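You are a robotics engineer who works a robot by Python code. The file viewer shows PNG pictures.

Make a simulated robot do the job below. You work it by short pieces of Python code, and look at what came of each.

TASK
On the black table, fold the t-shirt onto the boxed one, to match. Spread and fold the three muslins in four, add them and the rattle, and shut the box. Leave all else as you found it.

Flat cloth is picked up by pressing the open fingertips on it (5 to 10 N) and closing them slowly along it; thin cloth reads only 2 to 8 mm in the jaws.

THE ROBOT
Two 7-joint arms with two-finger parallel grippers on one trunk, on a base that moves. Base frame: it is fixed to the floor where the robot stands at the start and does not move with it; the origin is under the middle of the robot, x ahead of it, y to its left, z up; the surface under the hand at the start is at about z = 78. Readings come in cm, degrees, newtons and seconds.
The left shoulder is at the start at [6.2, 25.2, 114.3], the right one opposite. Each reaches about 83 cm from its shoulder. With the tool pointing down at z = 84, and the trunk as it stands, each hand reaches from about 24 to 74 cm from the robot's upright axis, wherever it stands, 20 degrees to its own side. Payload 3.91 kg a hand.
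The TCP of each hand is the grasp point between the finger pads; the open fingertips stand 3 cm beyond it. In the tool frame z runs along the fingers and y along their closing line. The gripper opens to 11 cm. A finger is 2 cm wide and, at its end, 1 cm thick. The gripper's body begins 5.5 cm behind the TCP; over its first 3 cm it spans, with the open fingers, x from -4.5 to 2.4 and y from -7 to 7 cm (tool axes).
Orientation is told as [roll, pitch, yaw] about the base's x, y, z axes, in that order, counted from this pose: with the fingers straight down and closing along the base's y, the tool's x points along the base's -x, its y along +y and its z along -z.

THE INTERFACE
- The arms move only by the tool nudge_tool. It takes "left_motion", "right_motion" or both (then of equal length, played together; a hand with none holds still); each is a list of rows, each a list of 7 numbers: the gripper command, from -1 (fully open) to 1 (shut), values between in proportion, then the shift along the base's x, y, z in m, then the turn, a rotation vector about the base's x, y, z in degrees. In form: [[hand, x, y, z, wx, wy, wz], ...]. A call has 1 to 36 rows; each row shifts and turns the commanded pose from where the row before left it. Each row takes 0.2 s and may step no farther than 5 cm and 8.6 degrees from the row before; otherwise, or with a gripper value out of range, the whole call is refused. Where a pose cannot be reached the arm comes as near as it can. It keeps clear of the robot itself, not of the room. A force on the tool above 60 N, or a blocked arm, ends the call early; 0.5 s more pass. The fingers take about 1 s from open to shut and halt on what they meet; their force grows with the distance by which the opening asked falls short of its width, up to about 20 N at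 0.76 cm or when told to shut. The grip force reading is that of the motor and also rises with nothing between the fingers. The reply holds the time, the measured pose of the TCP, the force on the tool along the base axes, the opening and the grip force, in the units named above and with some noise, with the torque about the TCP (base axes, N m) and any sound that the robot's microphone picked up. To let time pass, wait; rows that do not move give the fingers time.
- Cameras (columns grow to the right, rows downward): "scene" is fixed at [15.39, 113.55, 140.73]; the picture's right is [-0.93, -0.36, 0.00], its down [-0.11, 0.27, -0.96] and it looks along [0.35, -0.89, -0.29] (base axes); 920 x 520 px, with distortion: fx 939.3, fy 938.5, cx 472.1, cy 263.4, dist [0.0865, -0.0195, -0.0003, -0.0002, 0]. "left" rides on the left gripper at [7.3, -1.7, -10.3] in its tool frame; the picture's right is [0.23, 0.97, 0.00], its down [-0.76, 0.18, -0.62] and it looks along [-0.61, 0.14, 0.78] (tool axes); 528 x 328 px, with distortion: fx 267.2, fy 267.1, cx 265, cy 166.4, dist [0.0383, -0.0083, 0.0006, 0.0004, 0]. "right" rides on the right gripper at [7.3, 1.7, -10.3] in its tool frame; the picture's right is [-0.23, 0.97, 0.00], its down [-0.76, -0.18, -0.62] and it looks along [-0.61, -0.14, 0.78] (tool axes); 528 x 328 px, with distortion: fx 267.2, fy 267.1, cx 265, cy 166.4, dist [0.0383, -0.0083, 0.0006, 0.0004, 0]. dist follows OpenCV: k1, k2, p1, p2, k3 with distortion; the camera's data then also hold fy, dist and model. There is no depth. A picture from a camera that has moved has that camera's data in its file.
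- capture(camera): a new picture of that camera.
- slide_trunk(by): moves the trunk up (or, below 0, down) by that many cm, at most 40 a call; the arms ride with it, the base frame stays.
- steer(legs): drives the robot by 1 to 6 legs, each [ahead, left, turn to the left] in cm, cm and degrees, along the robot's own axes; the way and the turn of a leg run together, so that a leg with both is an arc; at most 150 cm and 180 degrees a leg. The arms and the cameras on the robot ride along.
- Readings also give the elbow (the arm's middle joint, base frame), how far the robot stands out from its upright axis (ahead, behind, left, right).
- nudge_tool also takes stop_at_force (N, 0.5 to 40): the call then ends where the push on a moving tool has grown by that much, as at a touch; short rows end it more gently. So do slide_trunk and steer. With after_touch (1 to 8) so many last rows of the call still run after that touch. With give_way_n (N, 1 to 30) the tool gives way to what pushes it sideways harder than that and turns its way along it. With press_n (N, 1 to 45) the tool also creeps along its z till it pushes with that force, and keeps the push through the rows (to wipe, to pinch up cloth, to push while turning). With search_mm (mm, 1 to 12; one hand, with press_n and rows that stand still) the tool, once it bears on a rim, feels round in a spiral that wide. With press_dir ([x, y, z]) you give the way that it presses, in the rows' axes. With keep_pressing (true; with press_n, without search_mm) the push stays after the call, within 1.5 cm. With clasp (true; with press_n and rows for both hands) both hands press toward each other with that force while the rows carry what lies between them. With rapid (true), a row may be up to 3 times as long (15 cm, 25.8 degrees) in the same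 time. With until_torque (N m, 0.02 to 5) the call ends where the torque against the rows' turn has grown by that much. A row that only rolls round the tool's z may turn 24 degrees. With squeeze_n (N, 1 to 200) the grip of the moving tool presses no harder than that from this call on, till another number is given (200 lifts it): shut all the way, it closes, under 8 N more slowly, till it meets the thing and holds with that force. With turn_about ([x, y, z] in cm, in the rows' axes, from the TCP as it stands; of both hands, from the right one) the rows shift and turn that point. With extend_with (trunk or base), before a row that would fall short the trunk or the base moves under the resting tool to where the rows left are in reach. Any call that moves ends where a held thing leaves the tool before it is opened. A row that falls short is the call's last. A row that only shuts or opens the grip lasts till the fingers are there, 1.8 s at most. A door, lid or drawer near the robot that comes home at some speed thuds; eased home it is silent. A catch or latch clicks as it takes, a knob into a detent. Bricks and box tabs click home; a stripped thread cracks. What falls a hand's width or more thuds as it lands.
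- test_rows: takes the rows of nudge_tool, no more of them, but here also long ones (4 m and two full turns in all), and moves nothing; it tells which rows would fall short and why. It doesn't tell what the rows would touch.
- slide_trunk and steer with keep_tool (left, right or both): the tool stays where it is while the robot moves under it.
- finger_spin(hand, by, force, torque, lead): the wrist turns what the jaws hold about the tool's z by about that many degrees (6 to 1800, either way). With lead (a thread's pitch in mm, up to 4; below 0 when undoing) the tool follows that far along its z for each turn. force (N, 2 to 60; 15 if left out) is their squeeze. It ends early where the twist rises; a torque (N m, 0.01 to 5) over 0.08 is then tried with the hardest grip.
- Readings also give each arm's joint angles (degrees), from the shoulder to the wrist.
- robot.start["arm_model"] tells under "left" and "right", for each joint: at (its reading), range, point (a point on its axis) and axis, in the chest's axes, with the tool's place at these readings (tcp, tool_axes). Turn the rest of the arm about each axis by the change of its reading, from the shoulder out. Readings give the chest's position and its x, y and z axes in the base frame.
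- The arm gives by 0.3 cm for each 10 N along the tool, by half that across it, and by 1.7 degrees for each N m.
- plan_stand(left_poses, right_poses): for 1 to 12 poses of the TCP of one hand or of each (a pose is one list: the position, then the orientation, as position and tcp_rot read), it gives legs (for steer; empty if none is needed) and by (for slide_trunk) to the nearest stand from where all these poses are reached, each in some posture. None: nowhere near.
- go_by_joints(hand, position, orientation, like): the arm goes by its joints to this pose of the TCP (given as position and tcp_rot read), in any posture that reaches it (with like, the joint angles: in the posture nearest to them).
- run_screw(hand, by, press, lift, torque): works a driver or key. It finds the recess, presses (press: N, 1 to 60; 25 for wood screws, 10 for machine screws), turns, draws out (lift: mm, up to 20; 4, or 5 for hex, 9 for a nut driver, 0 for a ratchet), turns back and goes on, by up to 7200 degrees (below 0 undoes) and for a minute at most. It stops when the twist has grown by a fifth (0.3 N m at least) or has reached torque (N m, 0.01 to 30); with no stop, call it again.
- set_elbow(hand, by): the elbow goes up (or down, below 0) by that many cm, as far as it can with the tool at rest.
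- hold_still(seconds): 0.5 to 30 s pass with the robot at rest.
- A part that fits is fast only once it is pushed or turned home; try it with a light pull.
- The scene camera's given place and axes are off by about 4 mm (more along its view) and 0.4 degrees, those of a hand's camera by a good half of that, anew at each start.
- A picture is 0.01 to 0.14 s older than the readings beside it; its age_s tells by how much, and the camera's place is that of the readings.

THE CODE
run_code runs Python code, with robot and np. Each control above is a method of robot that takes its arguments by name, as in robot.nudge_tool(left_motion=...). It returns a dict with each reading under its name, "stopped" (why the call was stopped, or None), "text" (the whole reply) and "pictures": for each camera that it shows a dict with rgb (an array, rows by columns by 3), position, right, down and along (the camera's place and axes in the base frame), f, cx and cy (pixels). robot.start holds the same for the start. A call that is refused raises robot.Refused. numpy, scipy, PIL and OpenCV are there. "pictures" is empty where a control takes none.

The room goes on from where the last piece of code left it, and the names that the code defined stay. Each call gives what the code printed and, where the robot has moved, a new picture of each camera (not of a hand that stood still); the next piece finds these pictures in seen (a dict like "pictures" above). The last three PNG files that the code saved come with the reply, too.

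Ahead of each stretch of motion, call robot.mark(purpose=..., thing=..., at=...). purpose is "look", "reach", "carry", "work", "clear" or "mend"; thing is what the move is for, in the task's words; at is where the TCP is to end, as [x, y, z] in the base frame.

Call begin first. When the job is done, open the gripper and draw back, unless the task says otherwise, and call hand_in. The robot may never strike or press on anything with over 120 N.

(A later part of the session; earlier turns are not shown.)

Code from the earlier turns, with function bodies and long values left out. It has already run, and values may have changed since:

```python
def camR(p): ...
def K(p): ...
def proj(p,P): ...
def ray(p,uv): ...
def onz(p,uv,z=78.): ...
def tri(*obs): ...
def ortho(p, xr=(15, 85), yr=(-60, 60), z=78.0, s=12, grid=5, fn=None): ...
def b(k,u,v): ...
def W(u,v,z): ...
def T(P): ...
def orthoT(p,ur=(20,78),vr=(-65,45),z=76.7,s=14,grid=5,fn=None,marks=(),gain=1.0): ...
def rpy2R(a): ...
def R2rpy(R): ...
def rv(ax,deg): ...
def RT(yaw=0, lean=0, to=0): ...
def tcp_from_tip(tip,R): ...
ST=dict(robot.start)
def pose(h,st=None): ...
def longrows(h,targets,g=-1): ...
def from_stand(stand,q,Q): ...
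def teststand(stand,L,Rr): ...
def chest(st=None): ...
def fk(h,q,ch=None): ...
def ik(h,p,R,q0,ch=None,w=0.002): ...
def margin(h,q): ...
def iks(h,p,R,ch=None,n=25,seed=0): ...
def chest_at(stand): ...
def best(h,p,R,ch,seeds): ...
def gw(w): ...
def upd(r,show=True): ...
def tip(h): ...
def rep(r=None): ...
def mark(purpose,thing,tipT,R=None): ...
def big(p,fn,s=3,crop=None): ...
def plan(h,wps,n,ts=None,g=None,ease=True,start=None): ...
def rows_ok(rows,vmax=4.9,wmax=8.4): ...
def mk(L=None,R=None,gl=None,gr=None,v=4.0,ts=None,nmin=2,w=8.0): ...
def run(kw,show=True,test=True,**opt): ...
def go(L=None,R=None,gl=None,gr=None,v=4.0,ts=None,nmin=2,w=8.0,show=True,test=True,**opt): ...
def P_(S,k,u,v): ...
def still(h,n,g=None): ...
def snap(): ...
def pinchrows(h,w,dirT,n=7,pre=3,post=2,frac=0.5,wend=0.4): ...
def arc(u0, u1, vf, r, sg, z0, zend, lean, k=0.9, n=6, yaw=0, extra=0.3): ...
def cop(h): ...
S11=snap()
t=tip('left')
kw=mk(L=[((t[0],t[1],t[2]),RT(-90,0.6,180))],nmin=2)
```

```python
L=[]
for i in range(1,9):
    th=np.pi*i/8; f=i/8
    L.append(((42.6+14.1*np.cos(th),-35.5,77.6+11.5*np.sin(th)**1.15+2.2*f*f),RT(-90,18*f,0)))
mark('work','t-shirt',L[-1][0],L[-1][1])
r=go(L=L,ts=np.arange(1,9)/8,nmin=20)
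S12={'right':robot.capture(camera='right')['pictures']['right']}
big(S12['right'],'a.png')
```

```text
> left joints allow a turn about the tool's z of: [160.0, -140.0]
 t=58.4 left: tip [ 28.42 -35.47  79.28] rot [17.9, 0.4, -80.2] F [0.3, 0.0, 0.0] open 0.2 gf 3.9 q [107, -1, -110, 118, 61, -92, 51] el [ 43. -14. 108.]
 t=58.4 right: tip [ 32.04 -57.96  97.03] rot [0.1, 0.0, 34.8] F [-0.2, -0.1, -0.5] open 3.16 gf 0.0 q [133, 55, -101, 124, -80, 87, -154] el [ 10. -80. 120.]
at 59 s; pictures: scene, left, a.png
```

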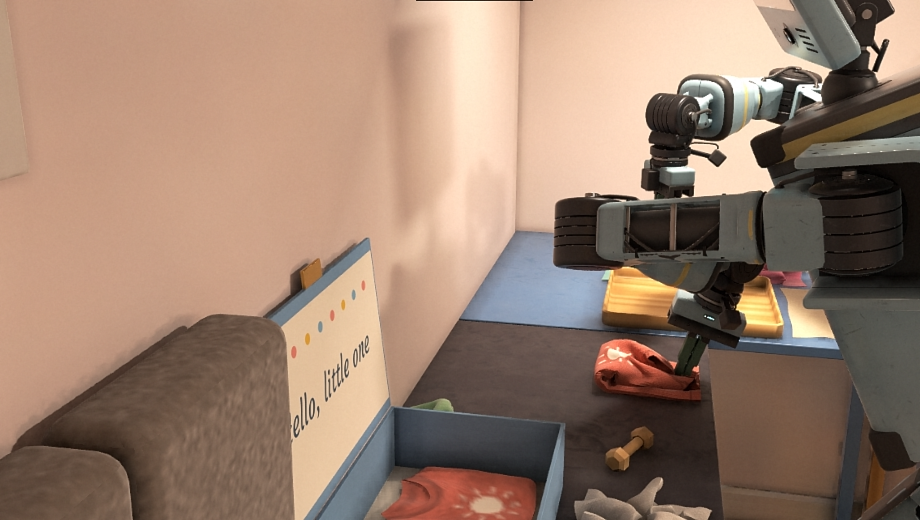

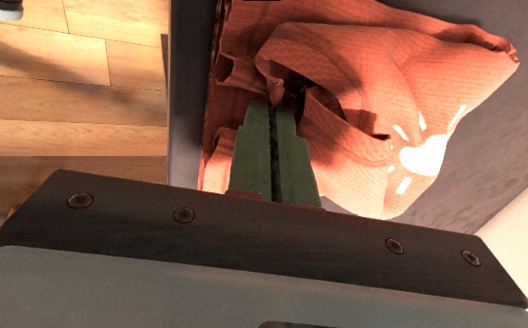

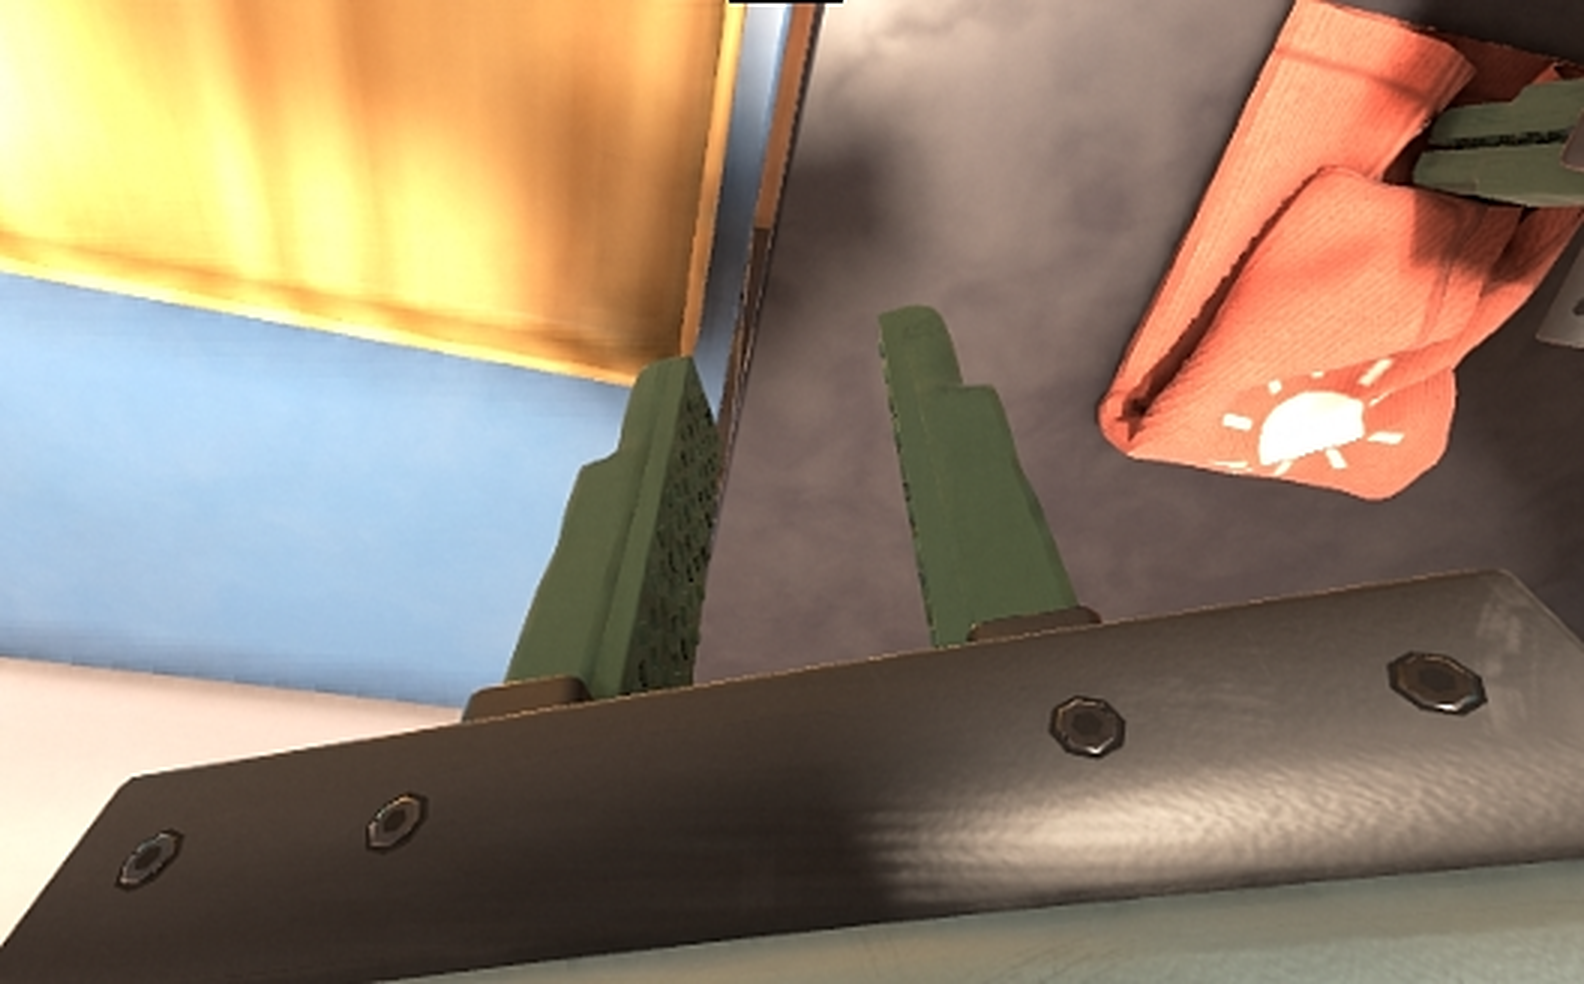

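```python
S12.update({k:dict(seen[k]) for k in('scene','left')})
big(S12['scene'],'a.png',s=10,crop=(580,320,725,415))
big(S12['left'],'b.png',s=4,crop=(170,0,528,240))
orthoT(S12['right'],ur=(22,50),vr=(-48,-22),z=79.5,s=36,grid=2,fn='c.png')
```

```text
at 59 s; pictures: a.png, b.png, c.png
```

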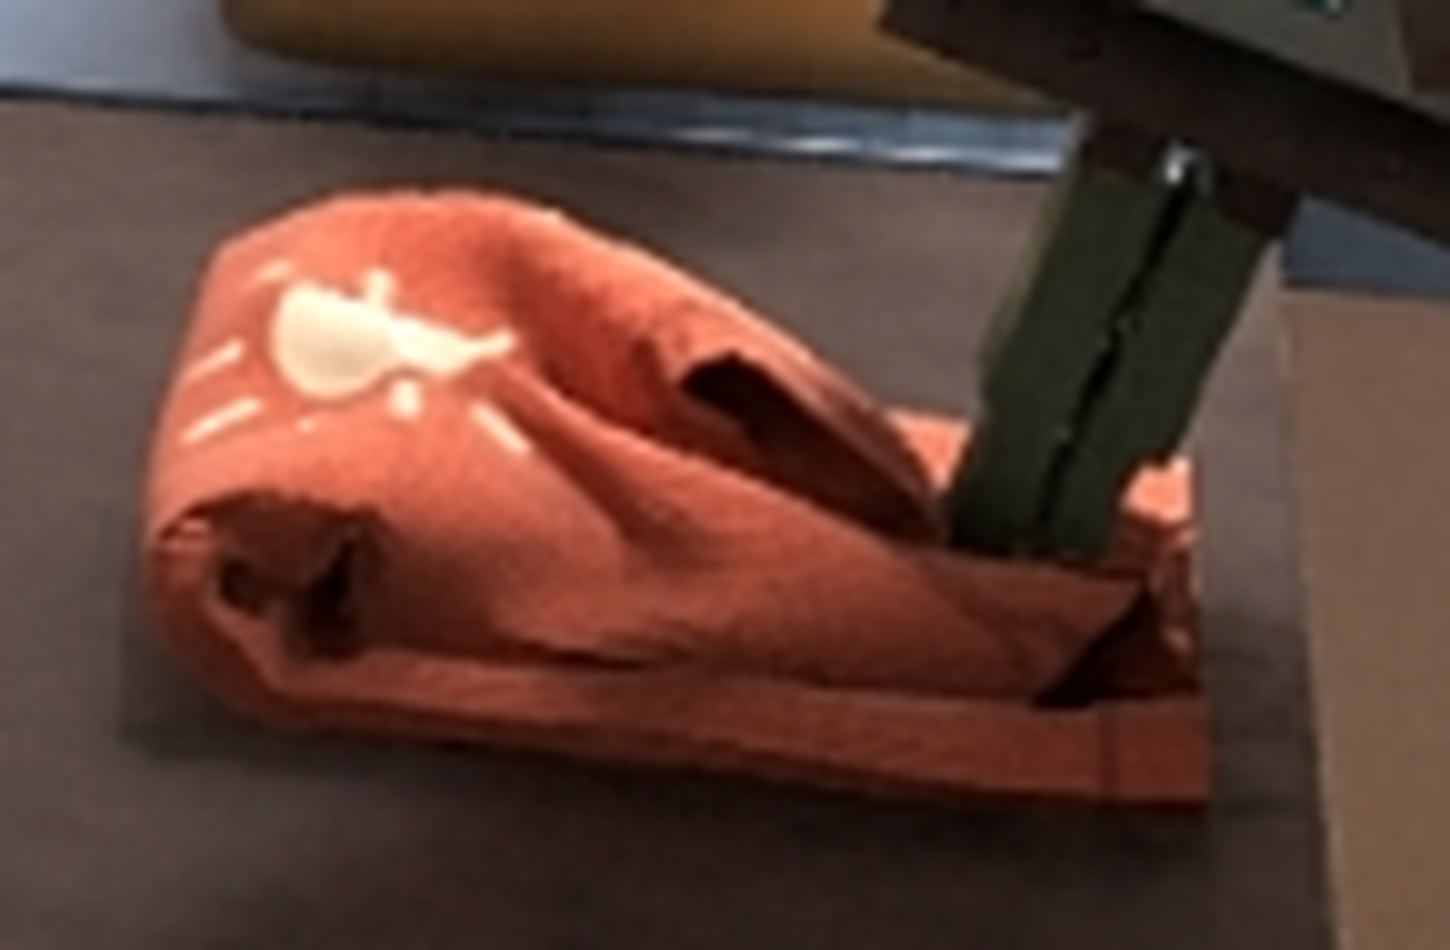

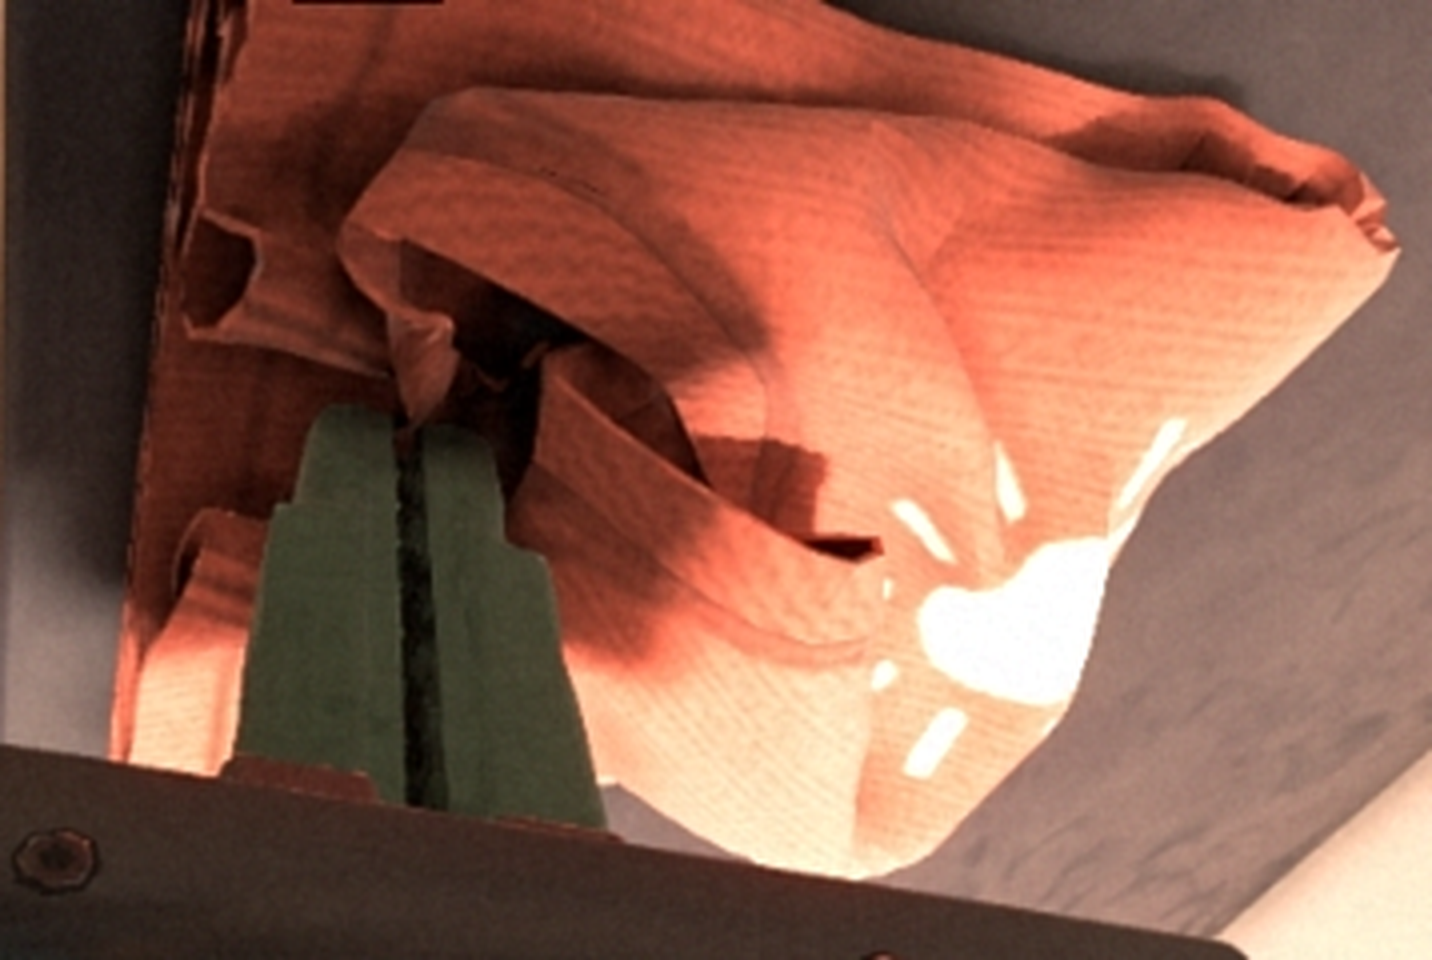

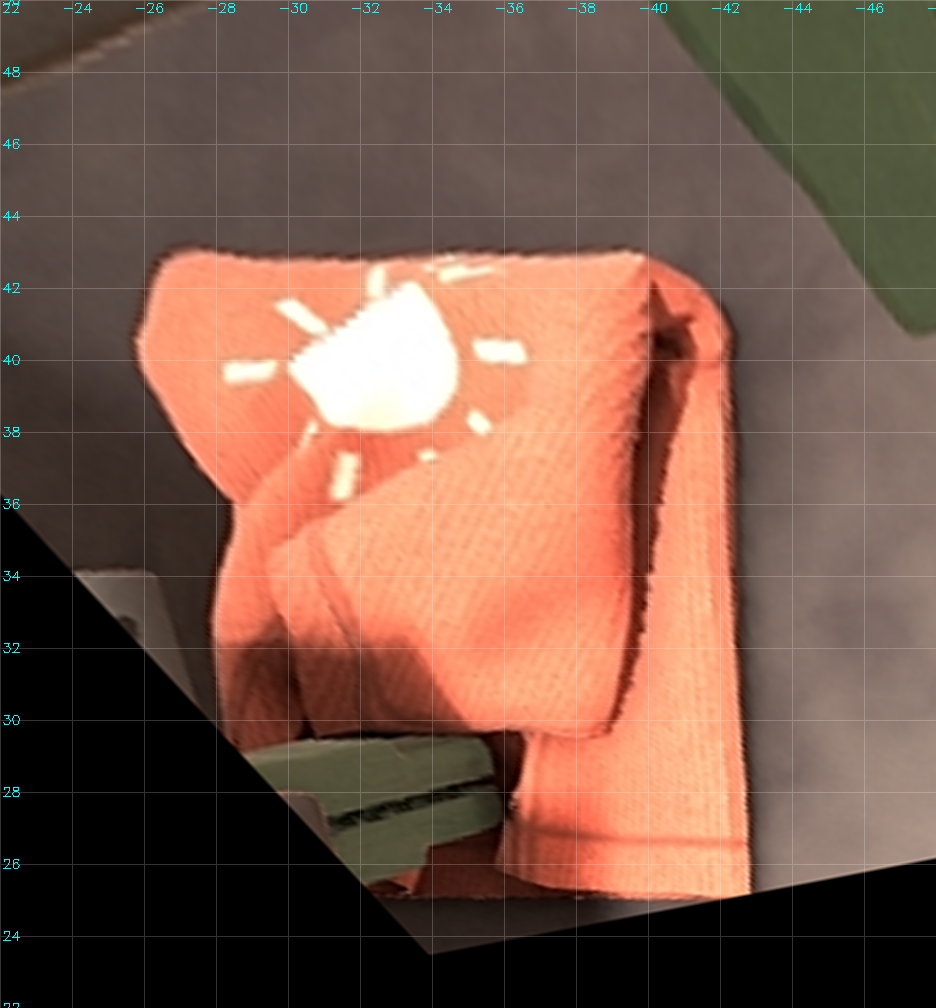

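```python
mark('clear','t-shirt',(27,-35.5,90),RT(0))
L=[((27.6,-35.5,79.9),RT(-90,15,0)),((26.4,-35.5,80.0),RT(-90,4,0)),((23.6,-35.5,80.2),RT(-90)),((23.3,-35.5,84),RT(-85)),((26,-35.5,90),RT(-40)),((27.5,-35.5,90),RT(0))]
gg=[(0,0),(0.12,0),(0.26,2.8),(0.6,2.8),(1,1.0)]
r=go(L=L,ts=[0.1,0.22,0.38,0.5,0.76,1],nmin=22,gl=gg)
S13={'right':robot.capture(camera='right')['pictures']['right']}
big(S13['right'],'a.png',s=6,crop=(330,0,528,190))
```

```text
> left joints allow a turn about the tool's z of: [300.0, -40.0]
 t=64.2 left: tip [ 27.57 -35.5   90.07] rot [-0.4, 0.0, 10.3] F [-0.4, 0.0, 0.2] open 0.97 gf 0.0 q [107, 7, -87, 120, 83, -96, 129] el [ 44. -10. 109.]
 t=64.2 right: tip [ 32.04 -57.95  97.03] rot [0.1, 0.0, 34.8] F [-0.1, 0.0, -0.5] open 3.16 gf 0.1 q [133, 55, -101, 124, -80, 87, -154] el [ 10. -80. 120.]
at 64 s; pictures: scene, left, a.png
```

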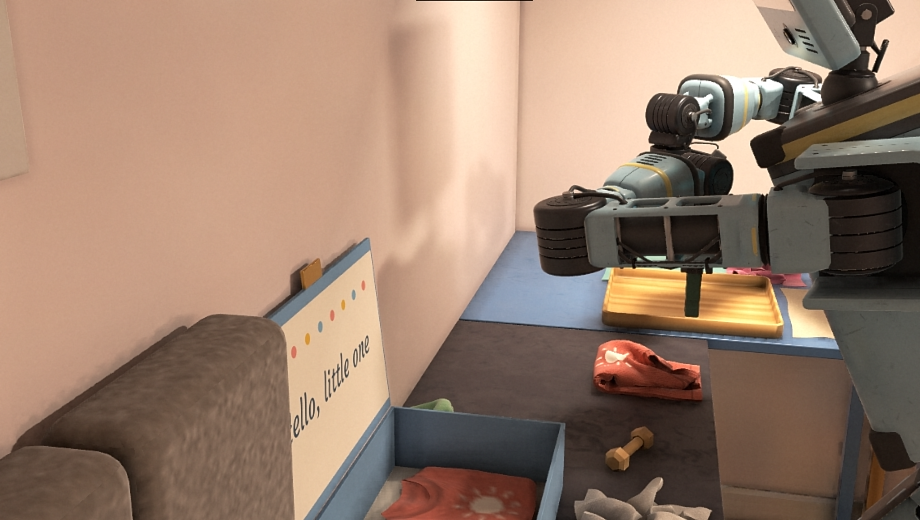

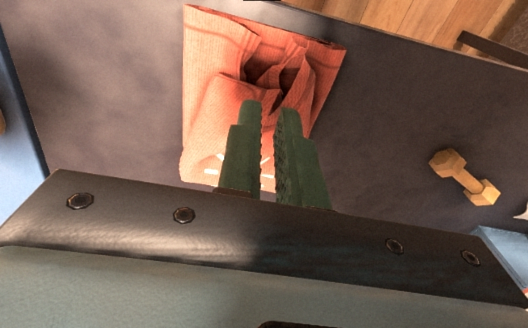

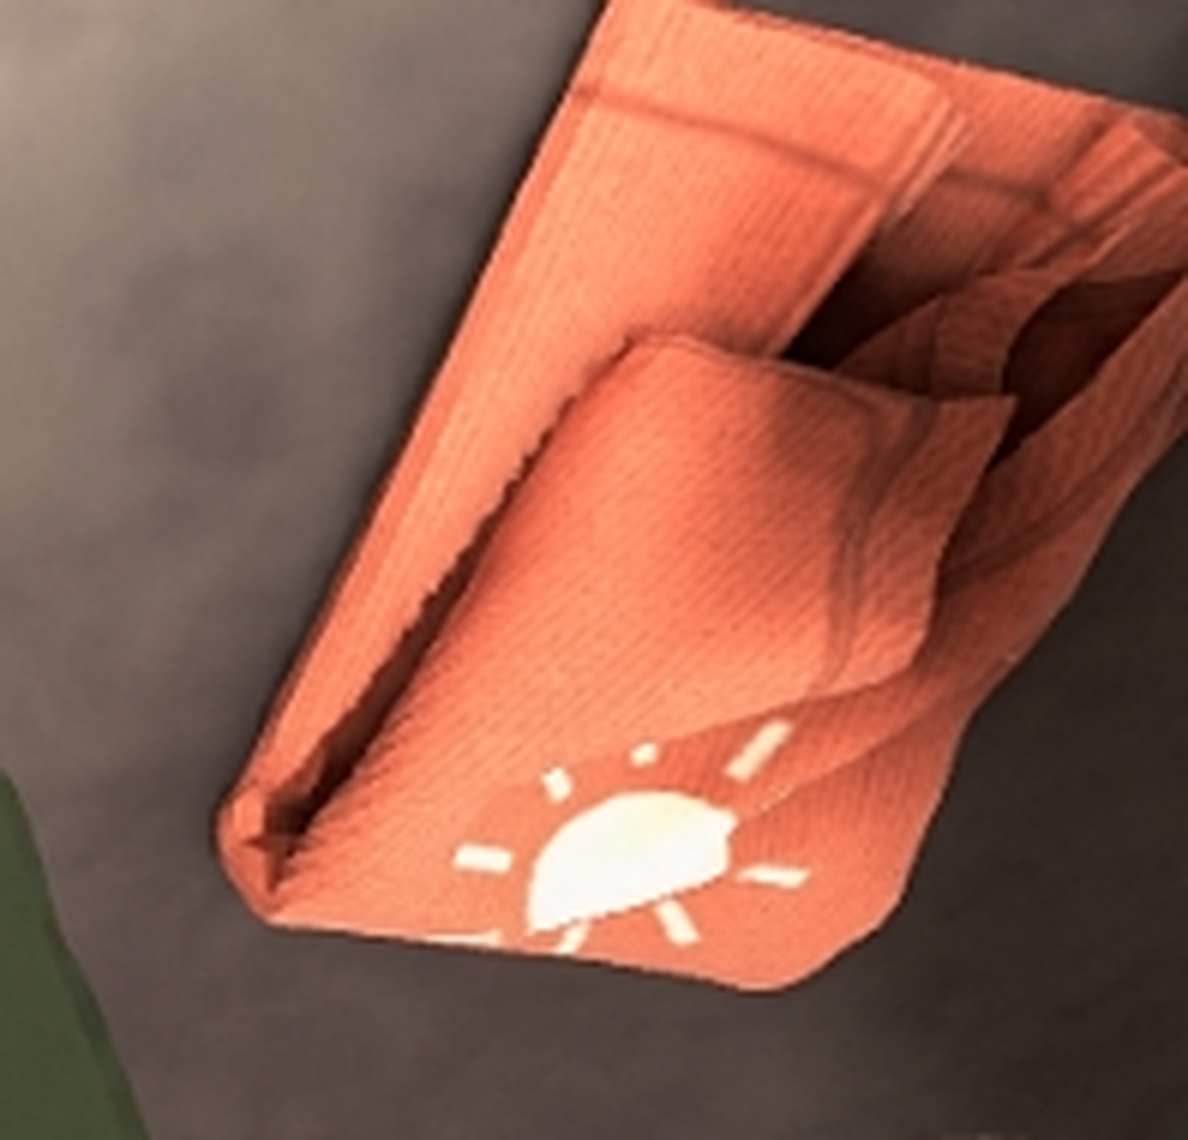

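```python
S13.update({k:dict(seen[k]) for k in('scene','left')})
big(S13['scene'],'a.png',s=10,crop=(580,320,725,415))
big(S13['left'],'b.png',s=6,crop=(165,0,365,200))
orthoT(S13['left'],ur=(22,48),vr=(-48,-22),z=80,s=36,grid=2,fn='c.png')
```

```text
at 64 s; pictures: a.png, b.png, c.png
```

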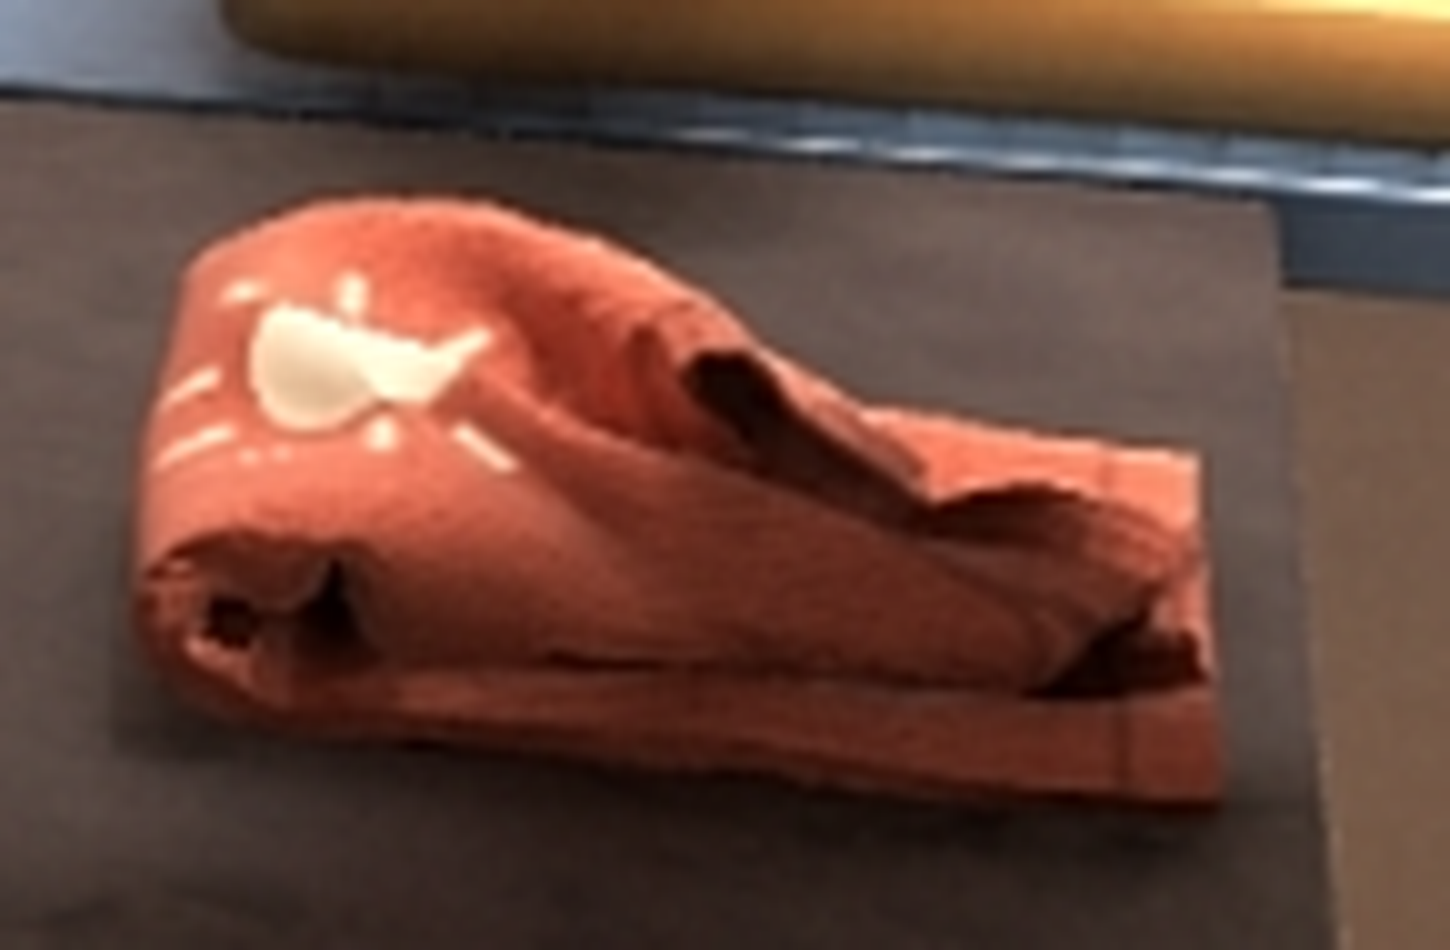

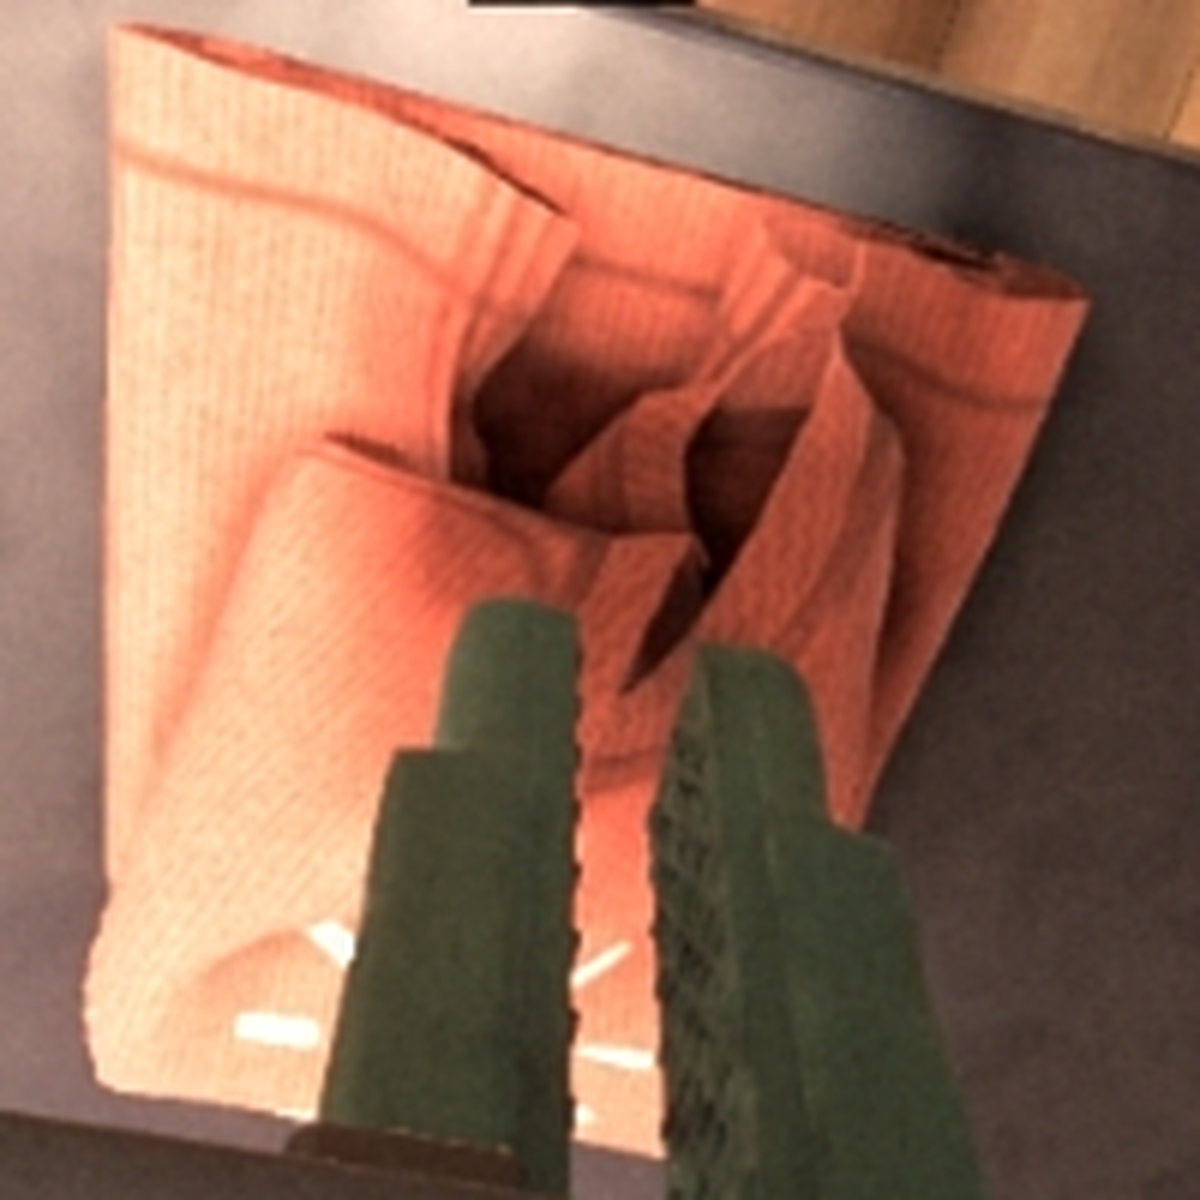

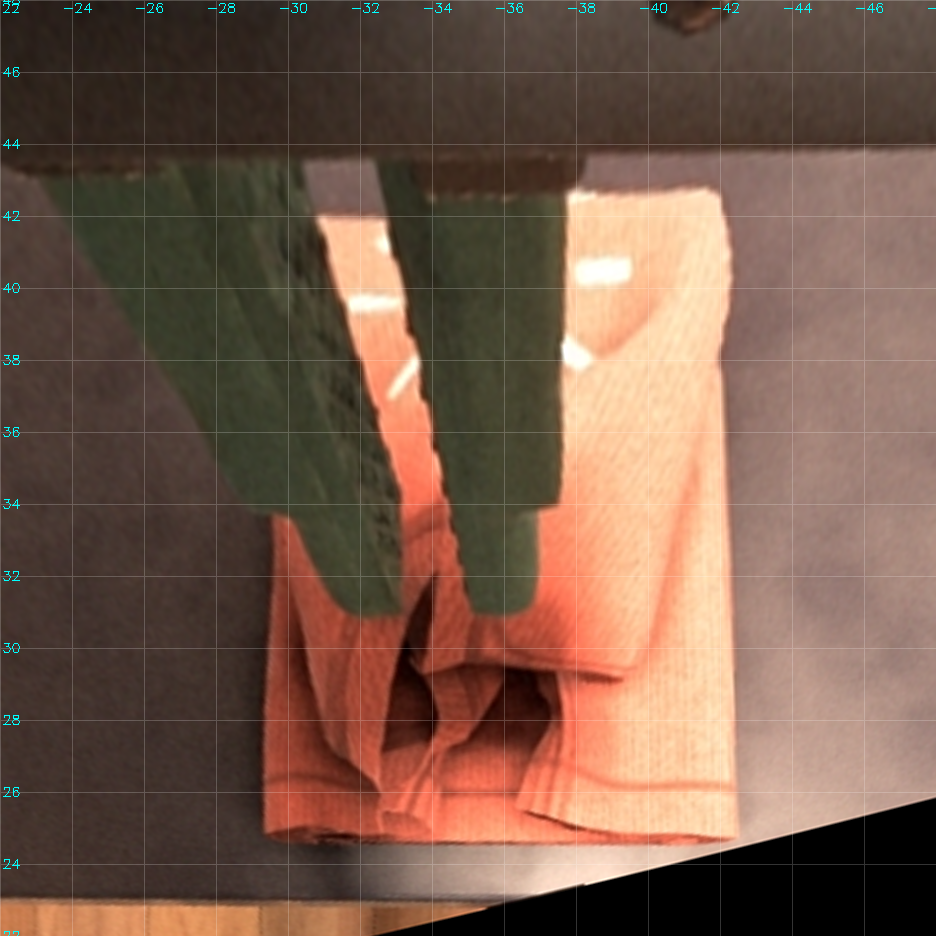

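```python
def c_(S,k,crop,s,u,v): return (S[k],(crop[0]+(u+.5)/s-.5,crop[1]+(v+.5)/s-.5))
Lc=lambda u,v:c_(S13,'left',(165,0),6,u,v); Rc=lambda u,v:c_(S13,'right',(330,0),6,u,v); Sc=lambda u,v:c_(S13,'scene',(580,320),10,u,v)
for n,o in {'Rcollarpt':[Lc(695,537),Rc(1013,398)],'Rshoulder':[Lc(310,450),Rc(645,335)],'flapcorner':[Lc(578,228),Rc(968,122)],'neckV':[Lc(622,692),Rc(910,660)],'ray':[Lc(275,1025),Rc(482,858)],'backrib':[Lc(700,395),Rc(1045,275)]}.items():
    X,e=tri(*o); print(n,T(X).round(2),np.round(e,2),((proj(S13['scene'],X)-[580,320])*10).round(0))
for z in (79,80,81,82): print(z,T(onz(*Lc(850,295),z)).round(1),((proj(S13['scene'],onz(*Lc(850,295),z))-[580,320])*10).round(0))
print(T(onz(*Lc(110,25),78.3)),((proj(S13['scene'],onz(*Lc(110,25),78.3))-[580,320])*10).round(0),((proj(S13['scene'],onz(*Lc(1090,298),78.3))-[580,320])*10).round(0))
```

```text
Rcollarpt [ 28.95 -33.84  81.48] [0.2 0.2] [1043.  424.]
Rshoulder [ 29.55 -39.47  79.84] [0.11 0.11] [994. 381.]
flapcorner [ 25.61 -36.35  79.91] [0.01 0.01] [1248.  471.]
neckV [ 32.05 -34.17  82.92] [1.32 1.32] [848. 318.]
ray [ 38.69 -38.53  82.5 ] [0.38 0.38] [437. 211.]
backrib [ 27.2  -34.24  80.86] [0.17 0.17] [1154.  460.]
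79 [ 25.8 -32.4  79. ] [1244.  623.]
80 [ 25.5 -32.6  80. ] [1263.  561.]
81 [ 25.3 -32.7  81. ] [1281.  498.]
82 [ 25.1 -32.9  82. ] [1300.  436.]
[ 25.04736233 -42.90583757  78.3       ] [1261.  410.] [1290.  762.]
at 64 s; pictures: none, as the robot has not moved
```

```python
Rg=RT(-15,30,-105)
mark('mend','t-shirt',(30,-34.8,80.3),Rg)
r=go(L=[((30.1,-34.3,85),Rg),((30.0,-34.75,80.3),Rg)],gl=3.0,v=2.0,w=6)
S14={'left':robot.capture(camera='left')['pictures']['left'],'right':robot.capture(camera='right')['pictures']['right'],'scene':robot.capture(camera='scene')['pictures']['scene']}
def views(S,lc=(150,0,390,200),rc=(330,0,528,190),sc=(580,320,725,415)):
    big(S['scene'],'a.png',s=9,crop=sc); big(S['left'],'b.png',s=5,crop=lc); big(S['right'],'c.png',s=5,crop=rc)
views(S14)
```

```text
> left joints allow a turn about the tool's z of: [360.0, -130.0]
 t=67.1 left: tip [ 30.03 -34.74  80.26] rot [-29.6, -0.4, -5.2] F [-0.4, 0.3, 0.5] open 2.98 gf 0.0 q [87, 32, -91, 127, 56, -63, 98] el [ 42.   5. 100.]
 t=67.1 right: tip [ 32.04 -57.95  97.03] rot [0.1, 0.0, 34.8] F [-0.3, 0.0, -0.4] open 3.16 gf 0.0 q [133, 55, -101, 124, -80, 87, -154] el [ 10. -80. 120.]
at 67 s; pictures: scene, left, a.png, b.png, c.png
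```

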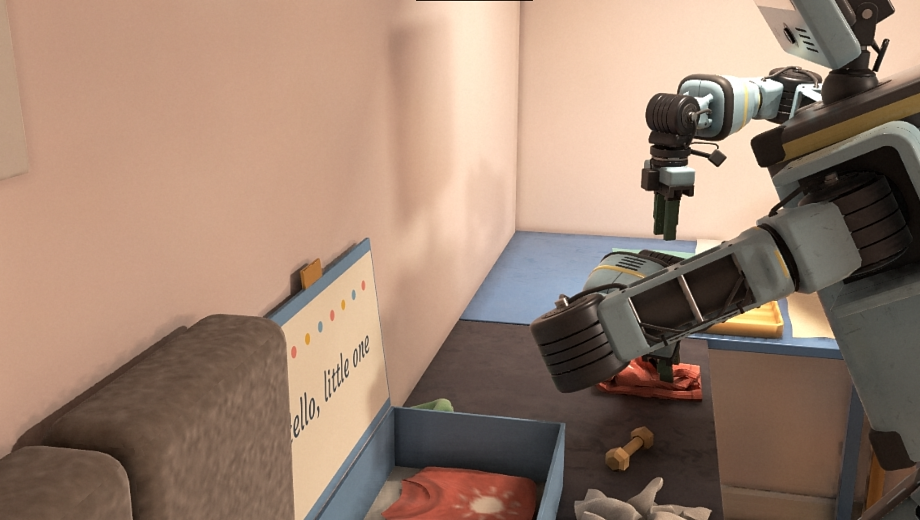

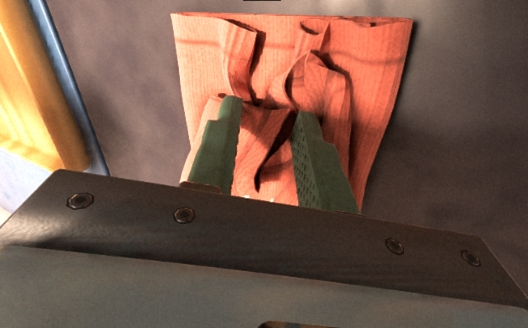

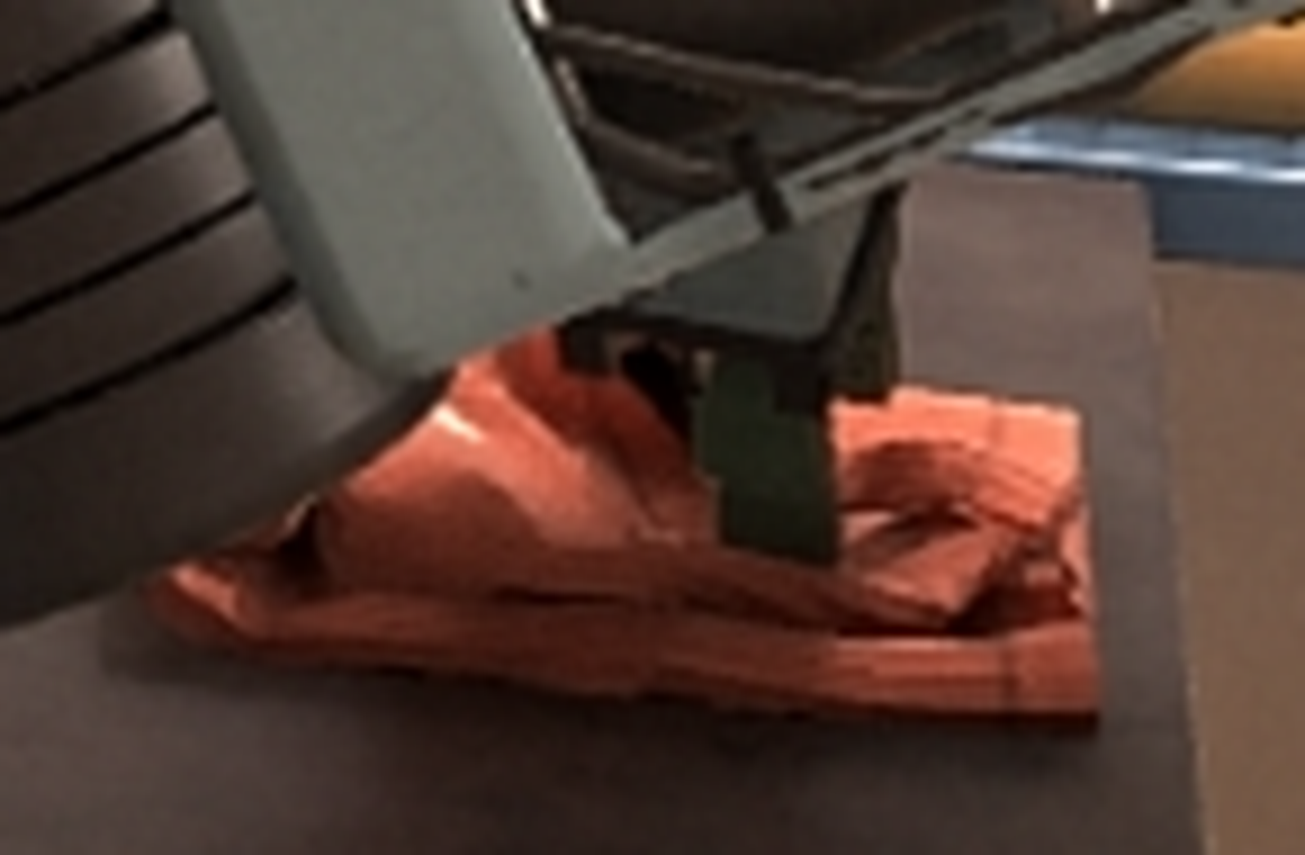

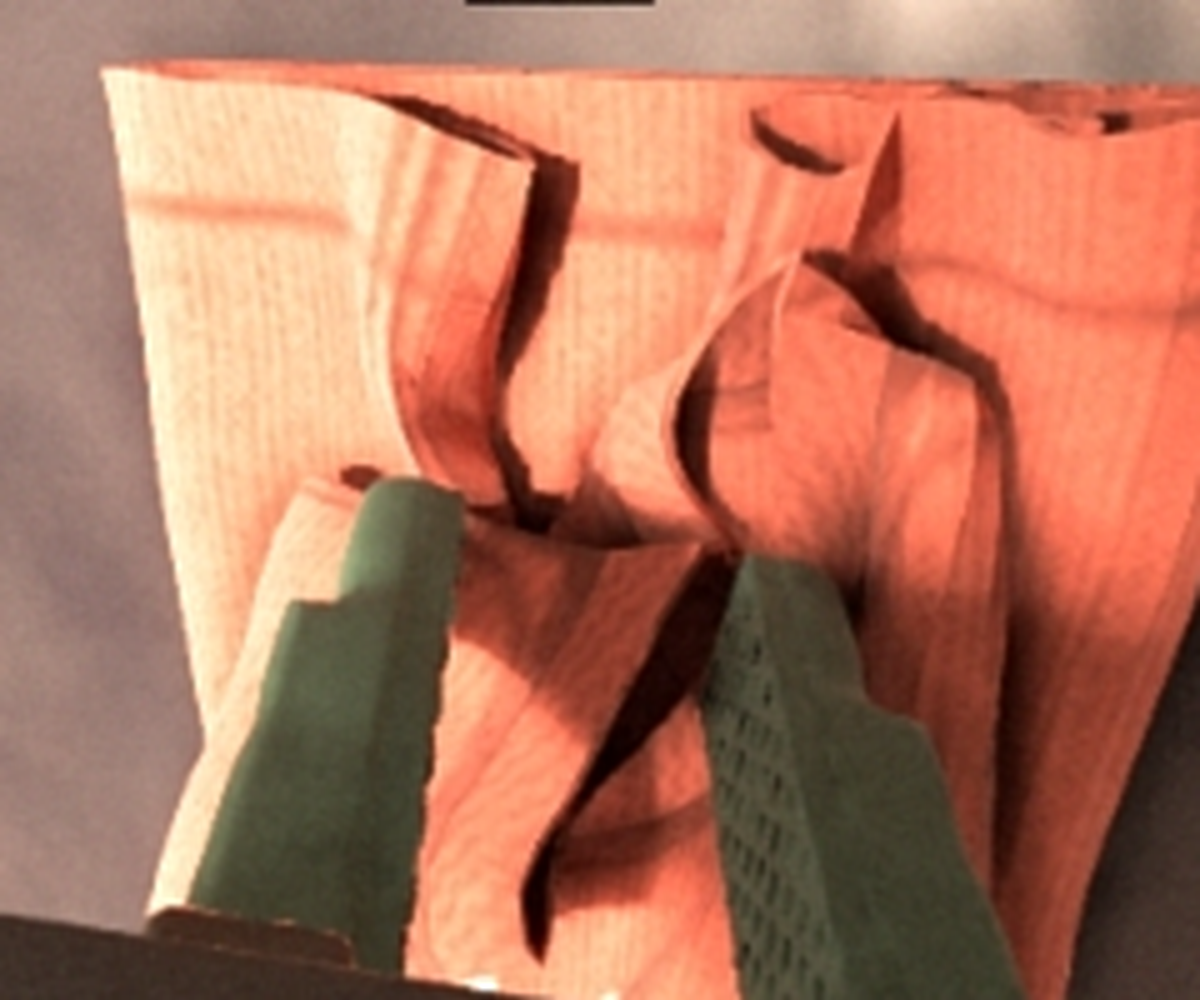

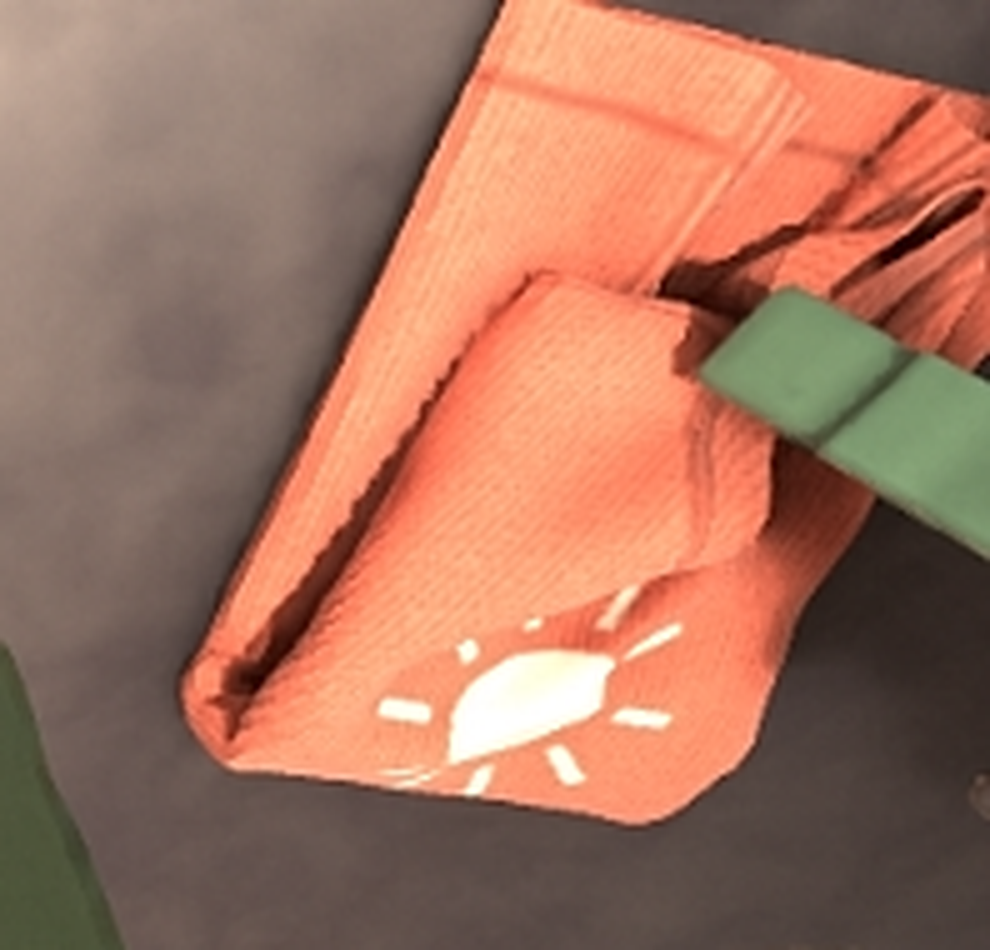

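```python
def cap(*ks): return {k:robot.capture(camera=k)['pictures'][k] for k in (ks or ('left','right','scene'))}
rows=[[gw(3.0*(1-(i+1)/5)),0,0,0,0,0,0] for i in range(5)]+[[1.,0,0,0,0,0,0]]*2
r=run(dict(left_motion=rows),test=False)
S15=cap(); views(S15)
```

```text
> left joints allow a turn about the tool's z of: [360.0, -130.0]
 t=69.7 left: tip [ 29.95 -34.76  80.28] rot [-29.8, 0.0, -5.2] F [-0.4, 0.0, 0.2] open 0.17 gf 19.6 q [87, 32, -91, 127, 57, -63, 98] el [ 42.   5. 100.]
 t=69.7 right: tip [ 32.04 -57.95  97.02] rot [0.1, 0.0, 34.8] F [-0.3, -0.1, -0.4] open 3.16 gf 0.1 q [133, 55, -101, 124, -80, 87, -154] el [ 10. -80. 120.]
at 70 s; pictures: scene, left, a.png, b.png, c.png
```

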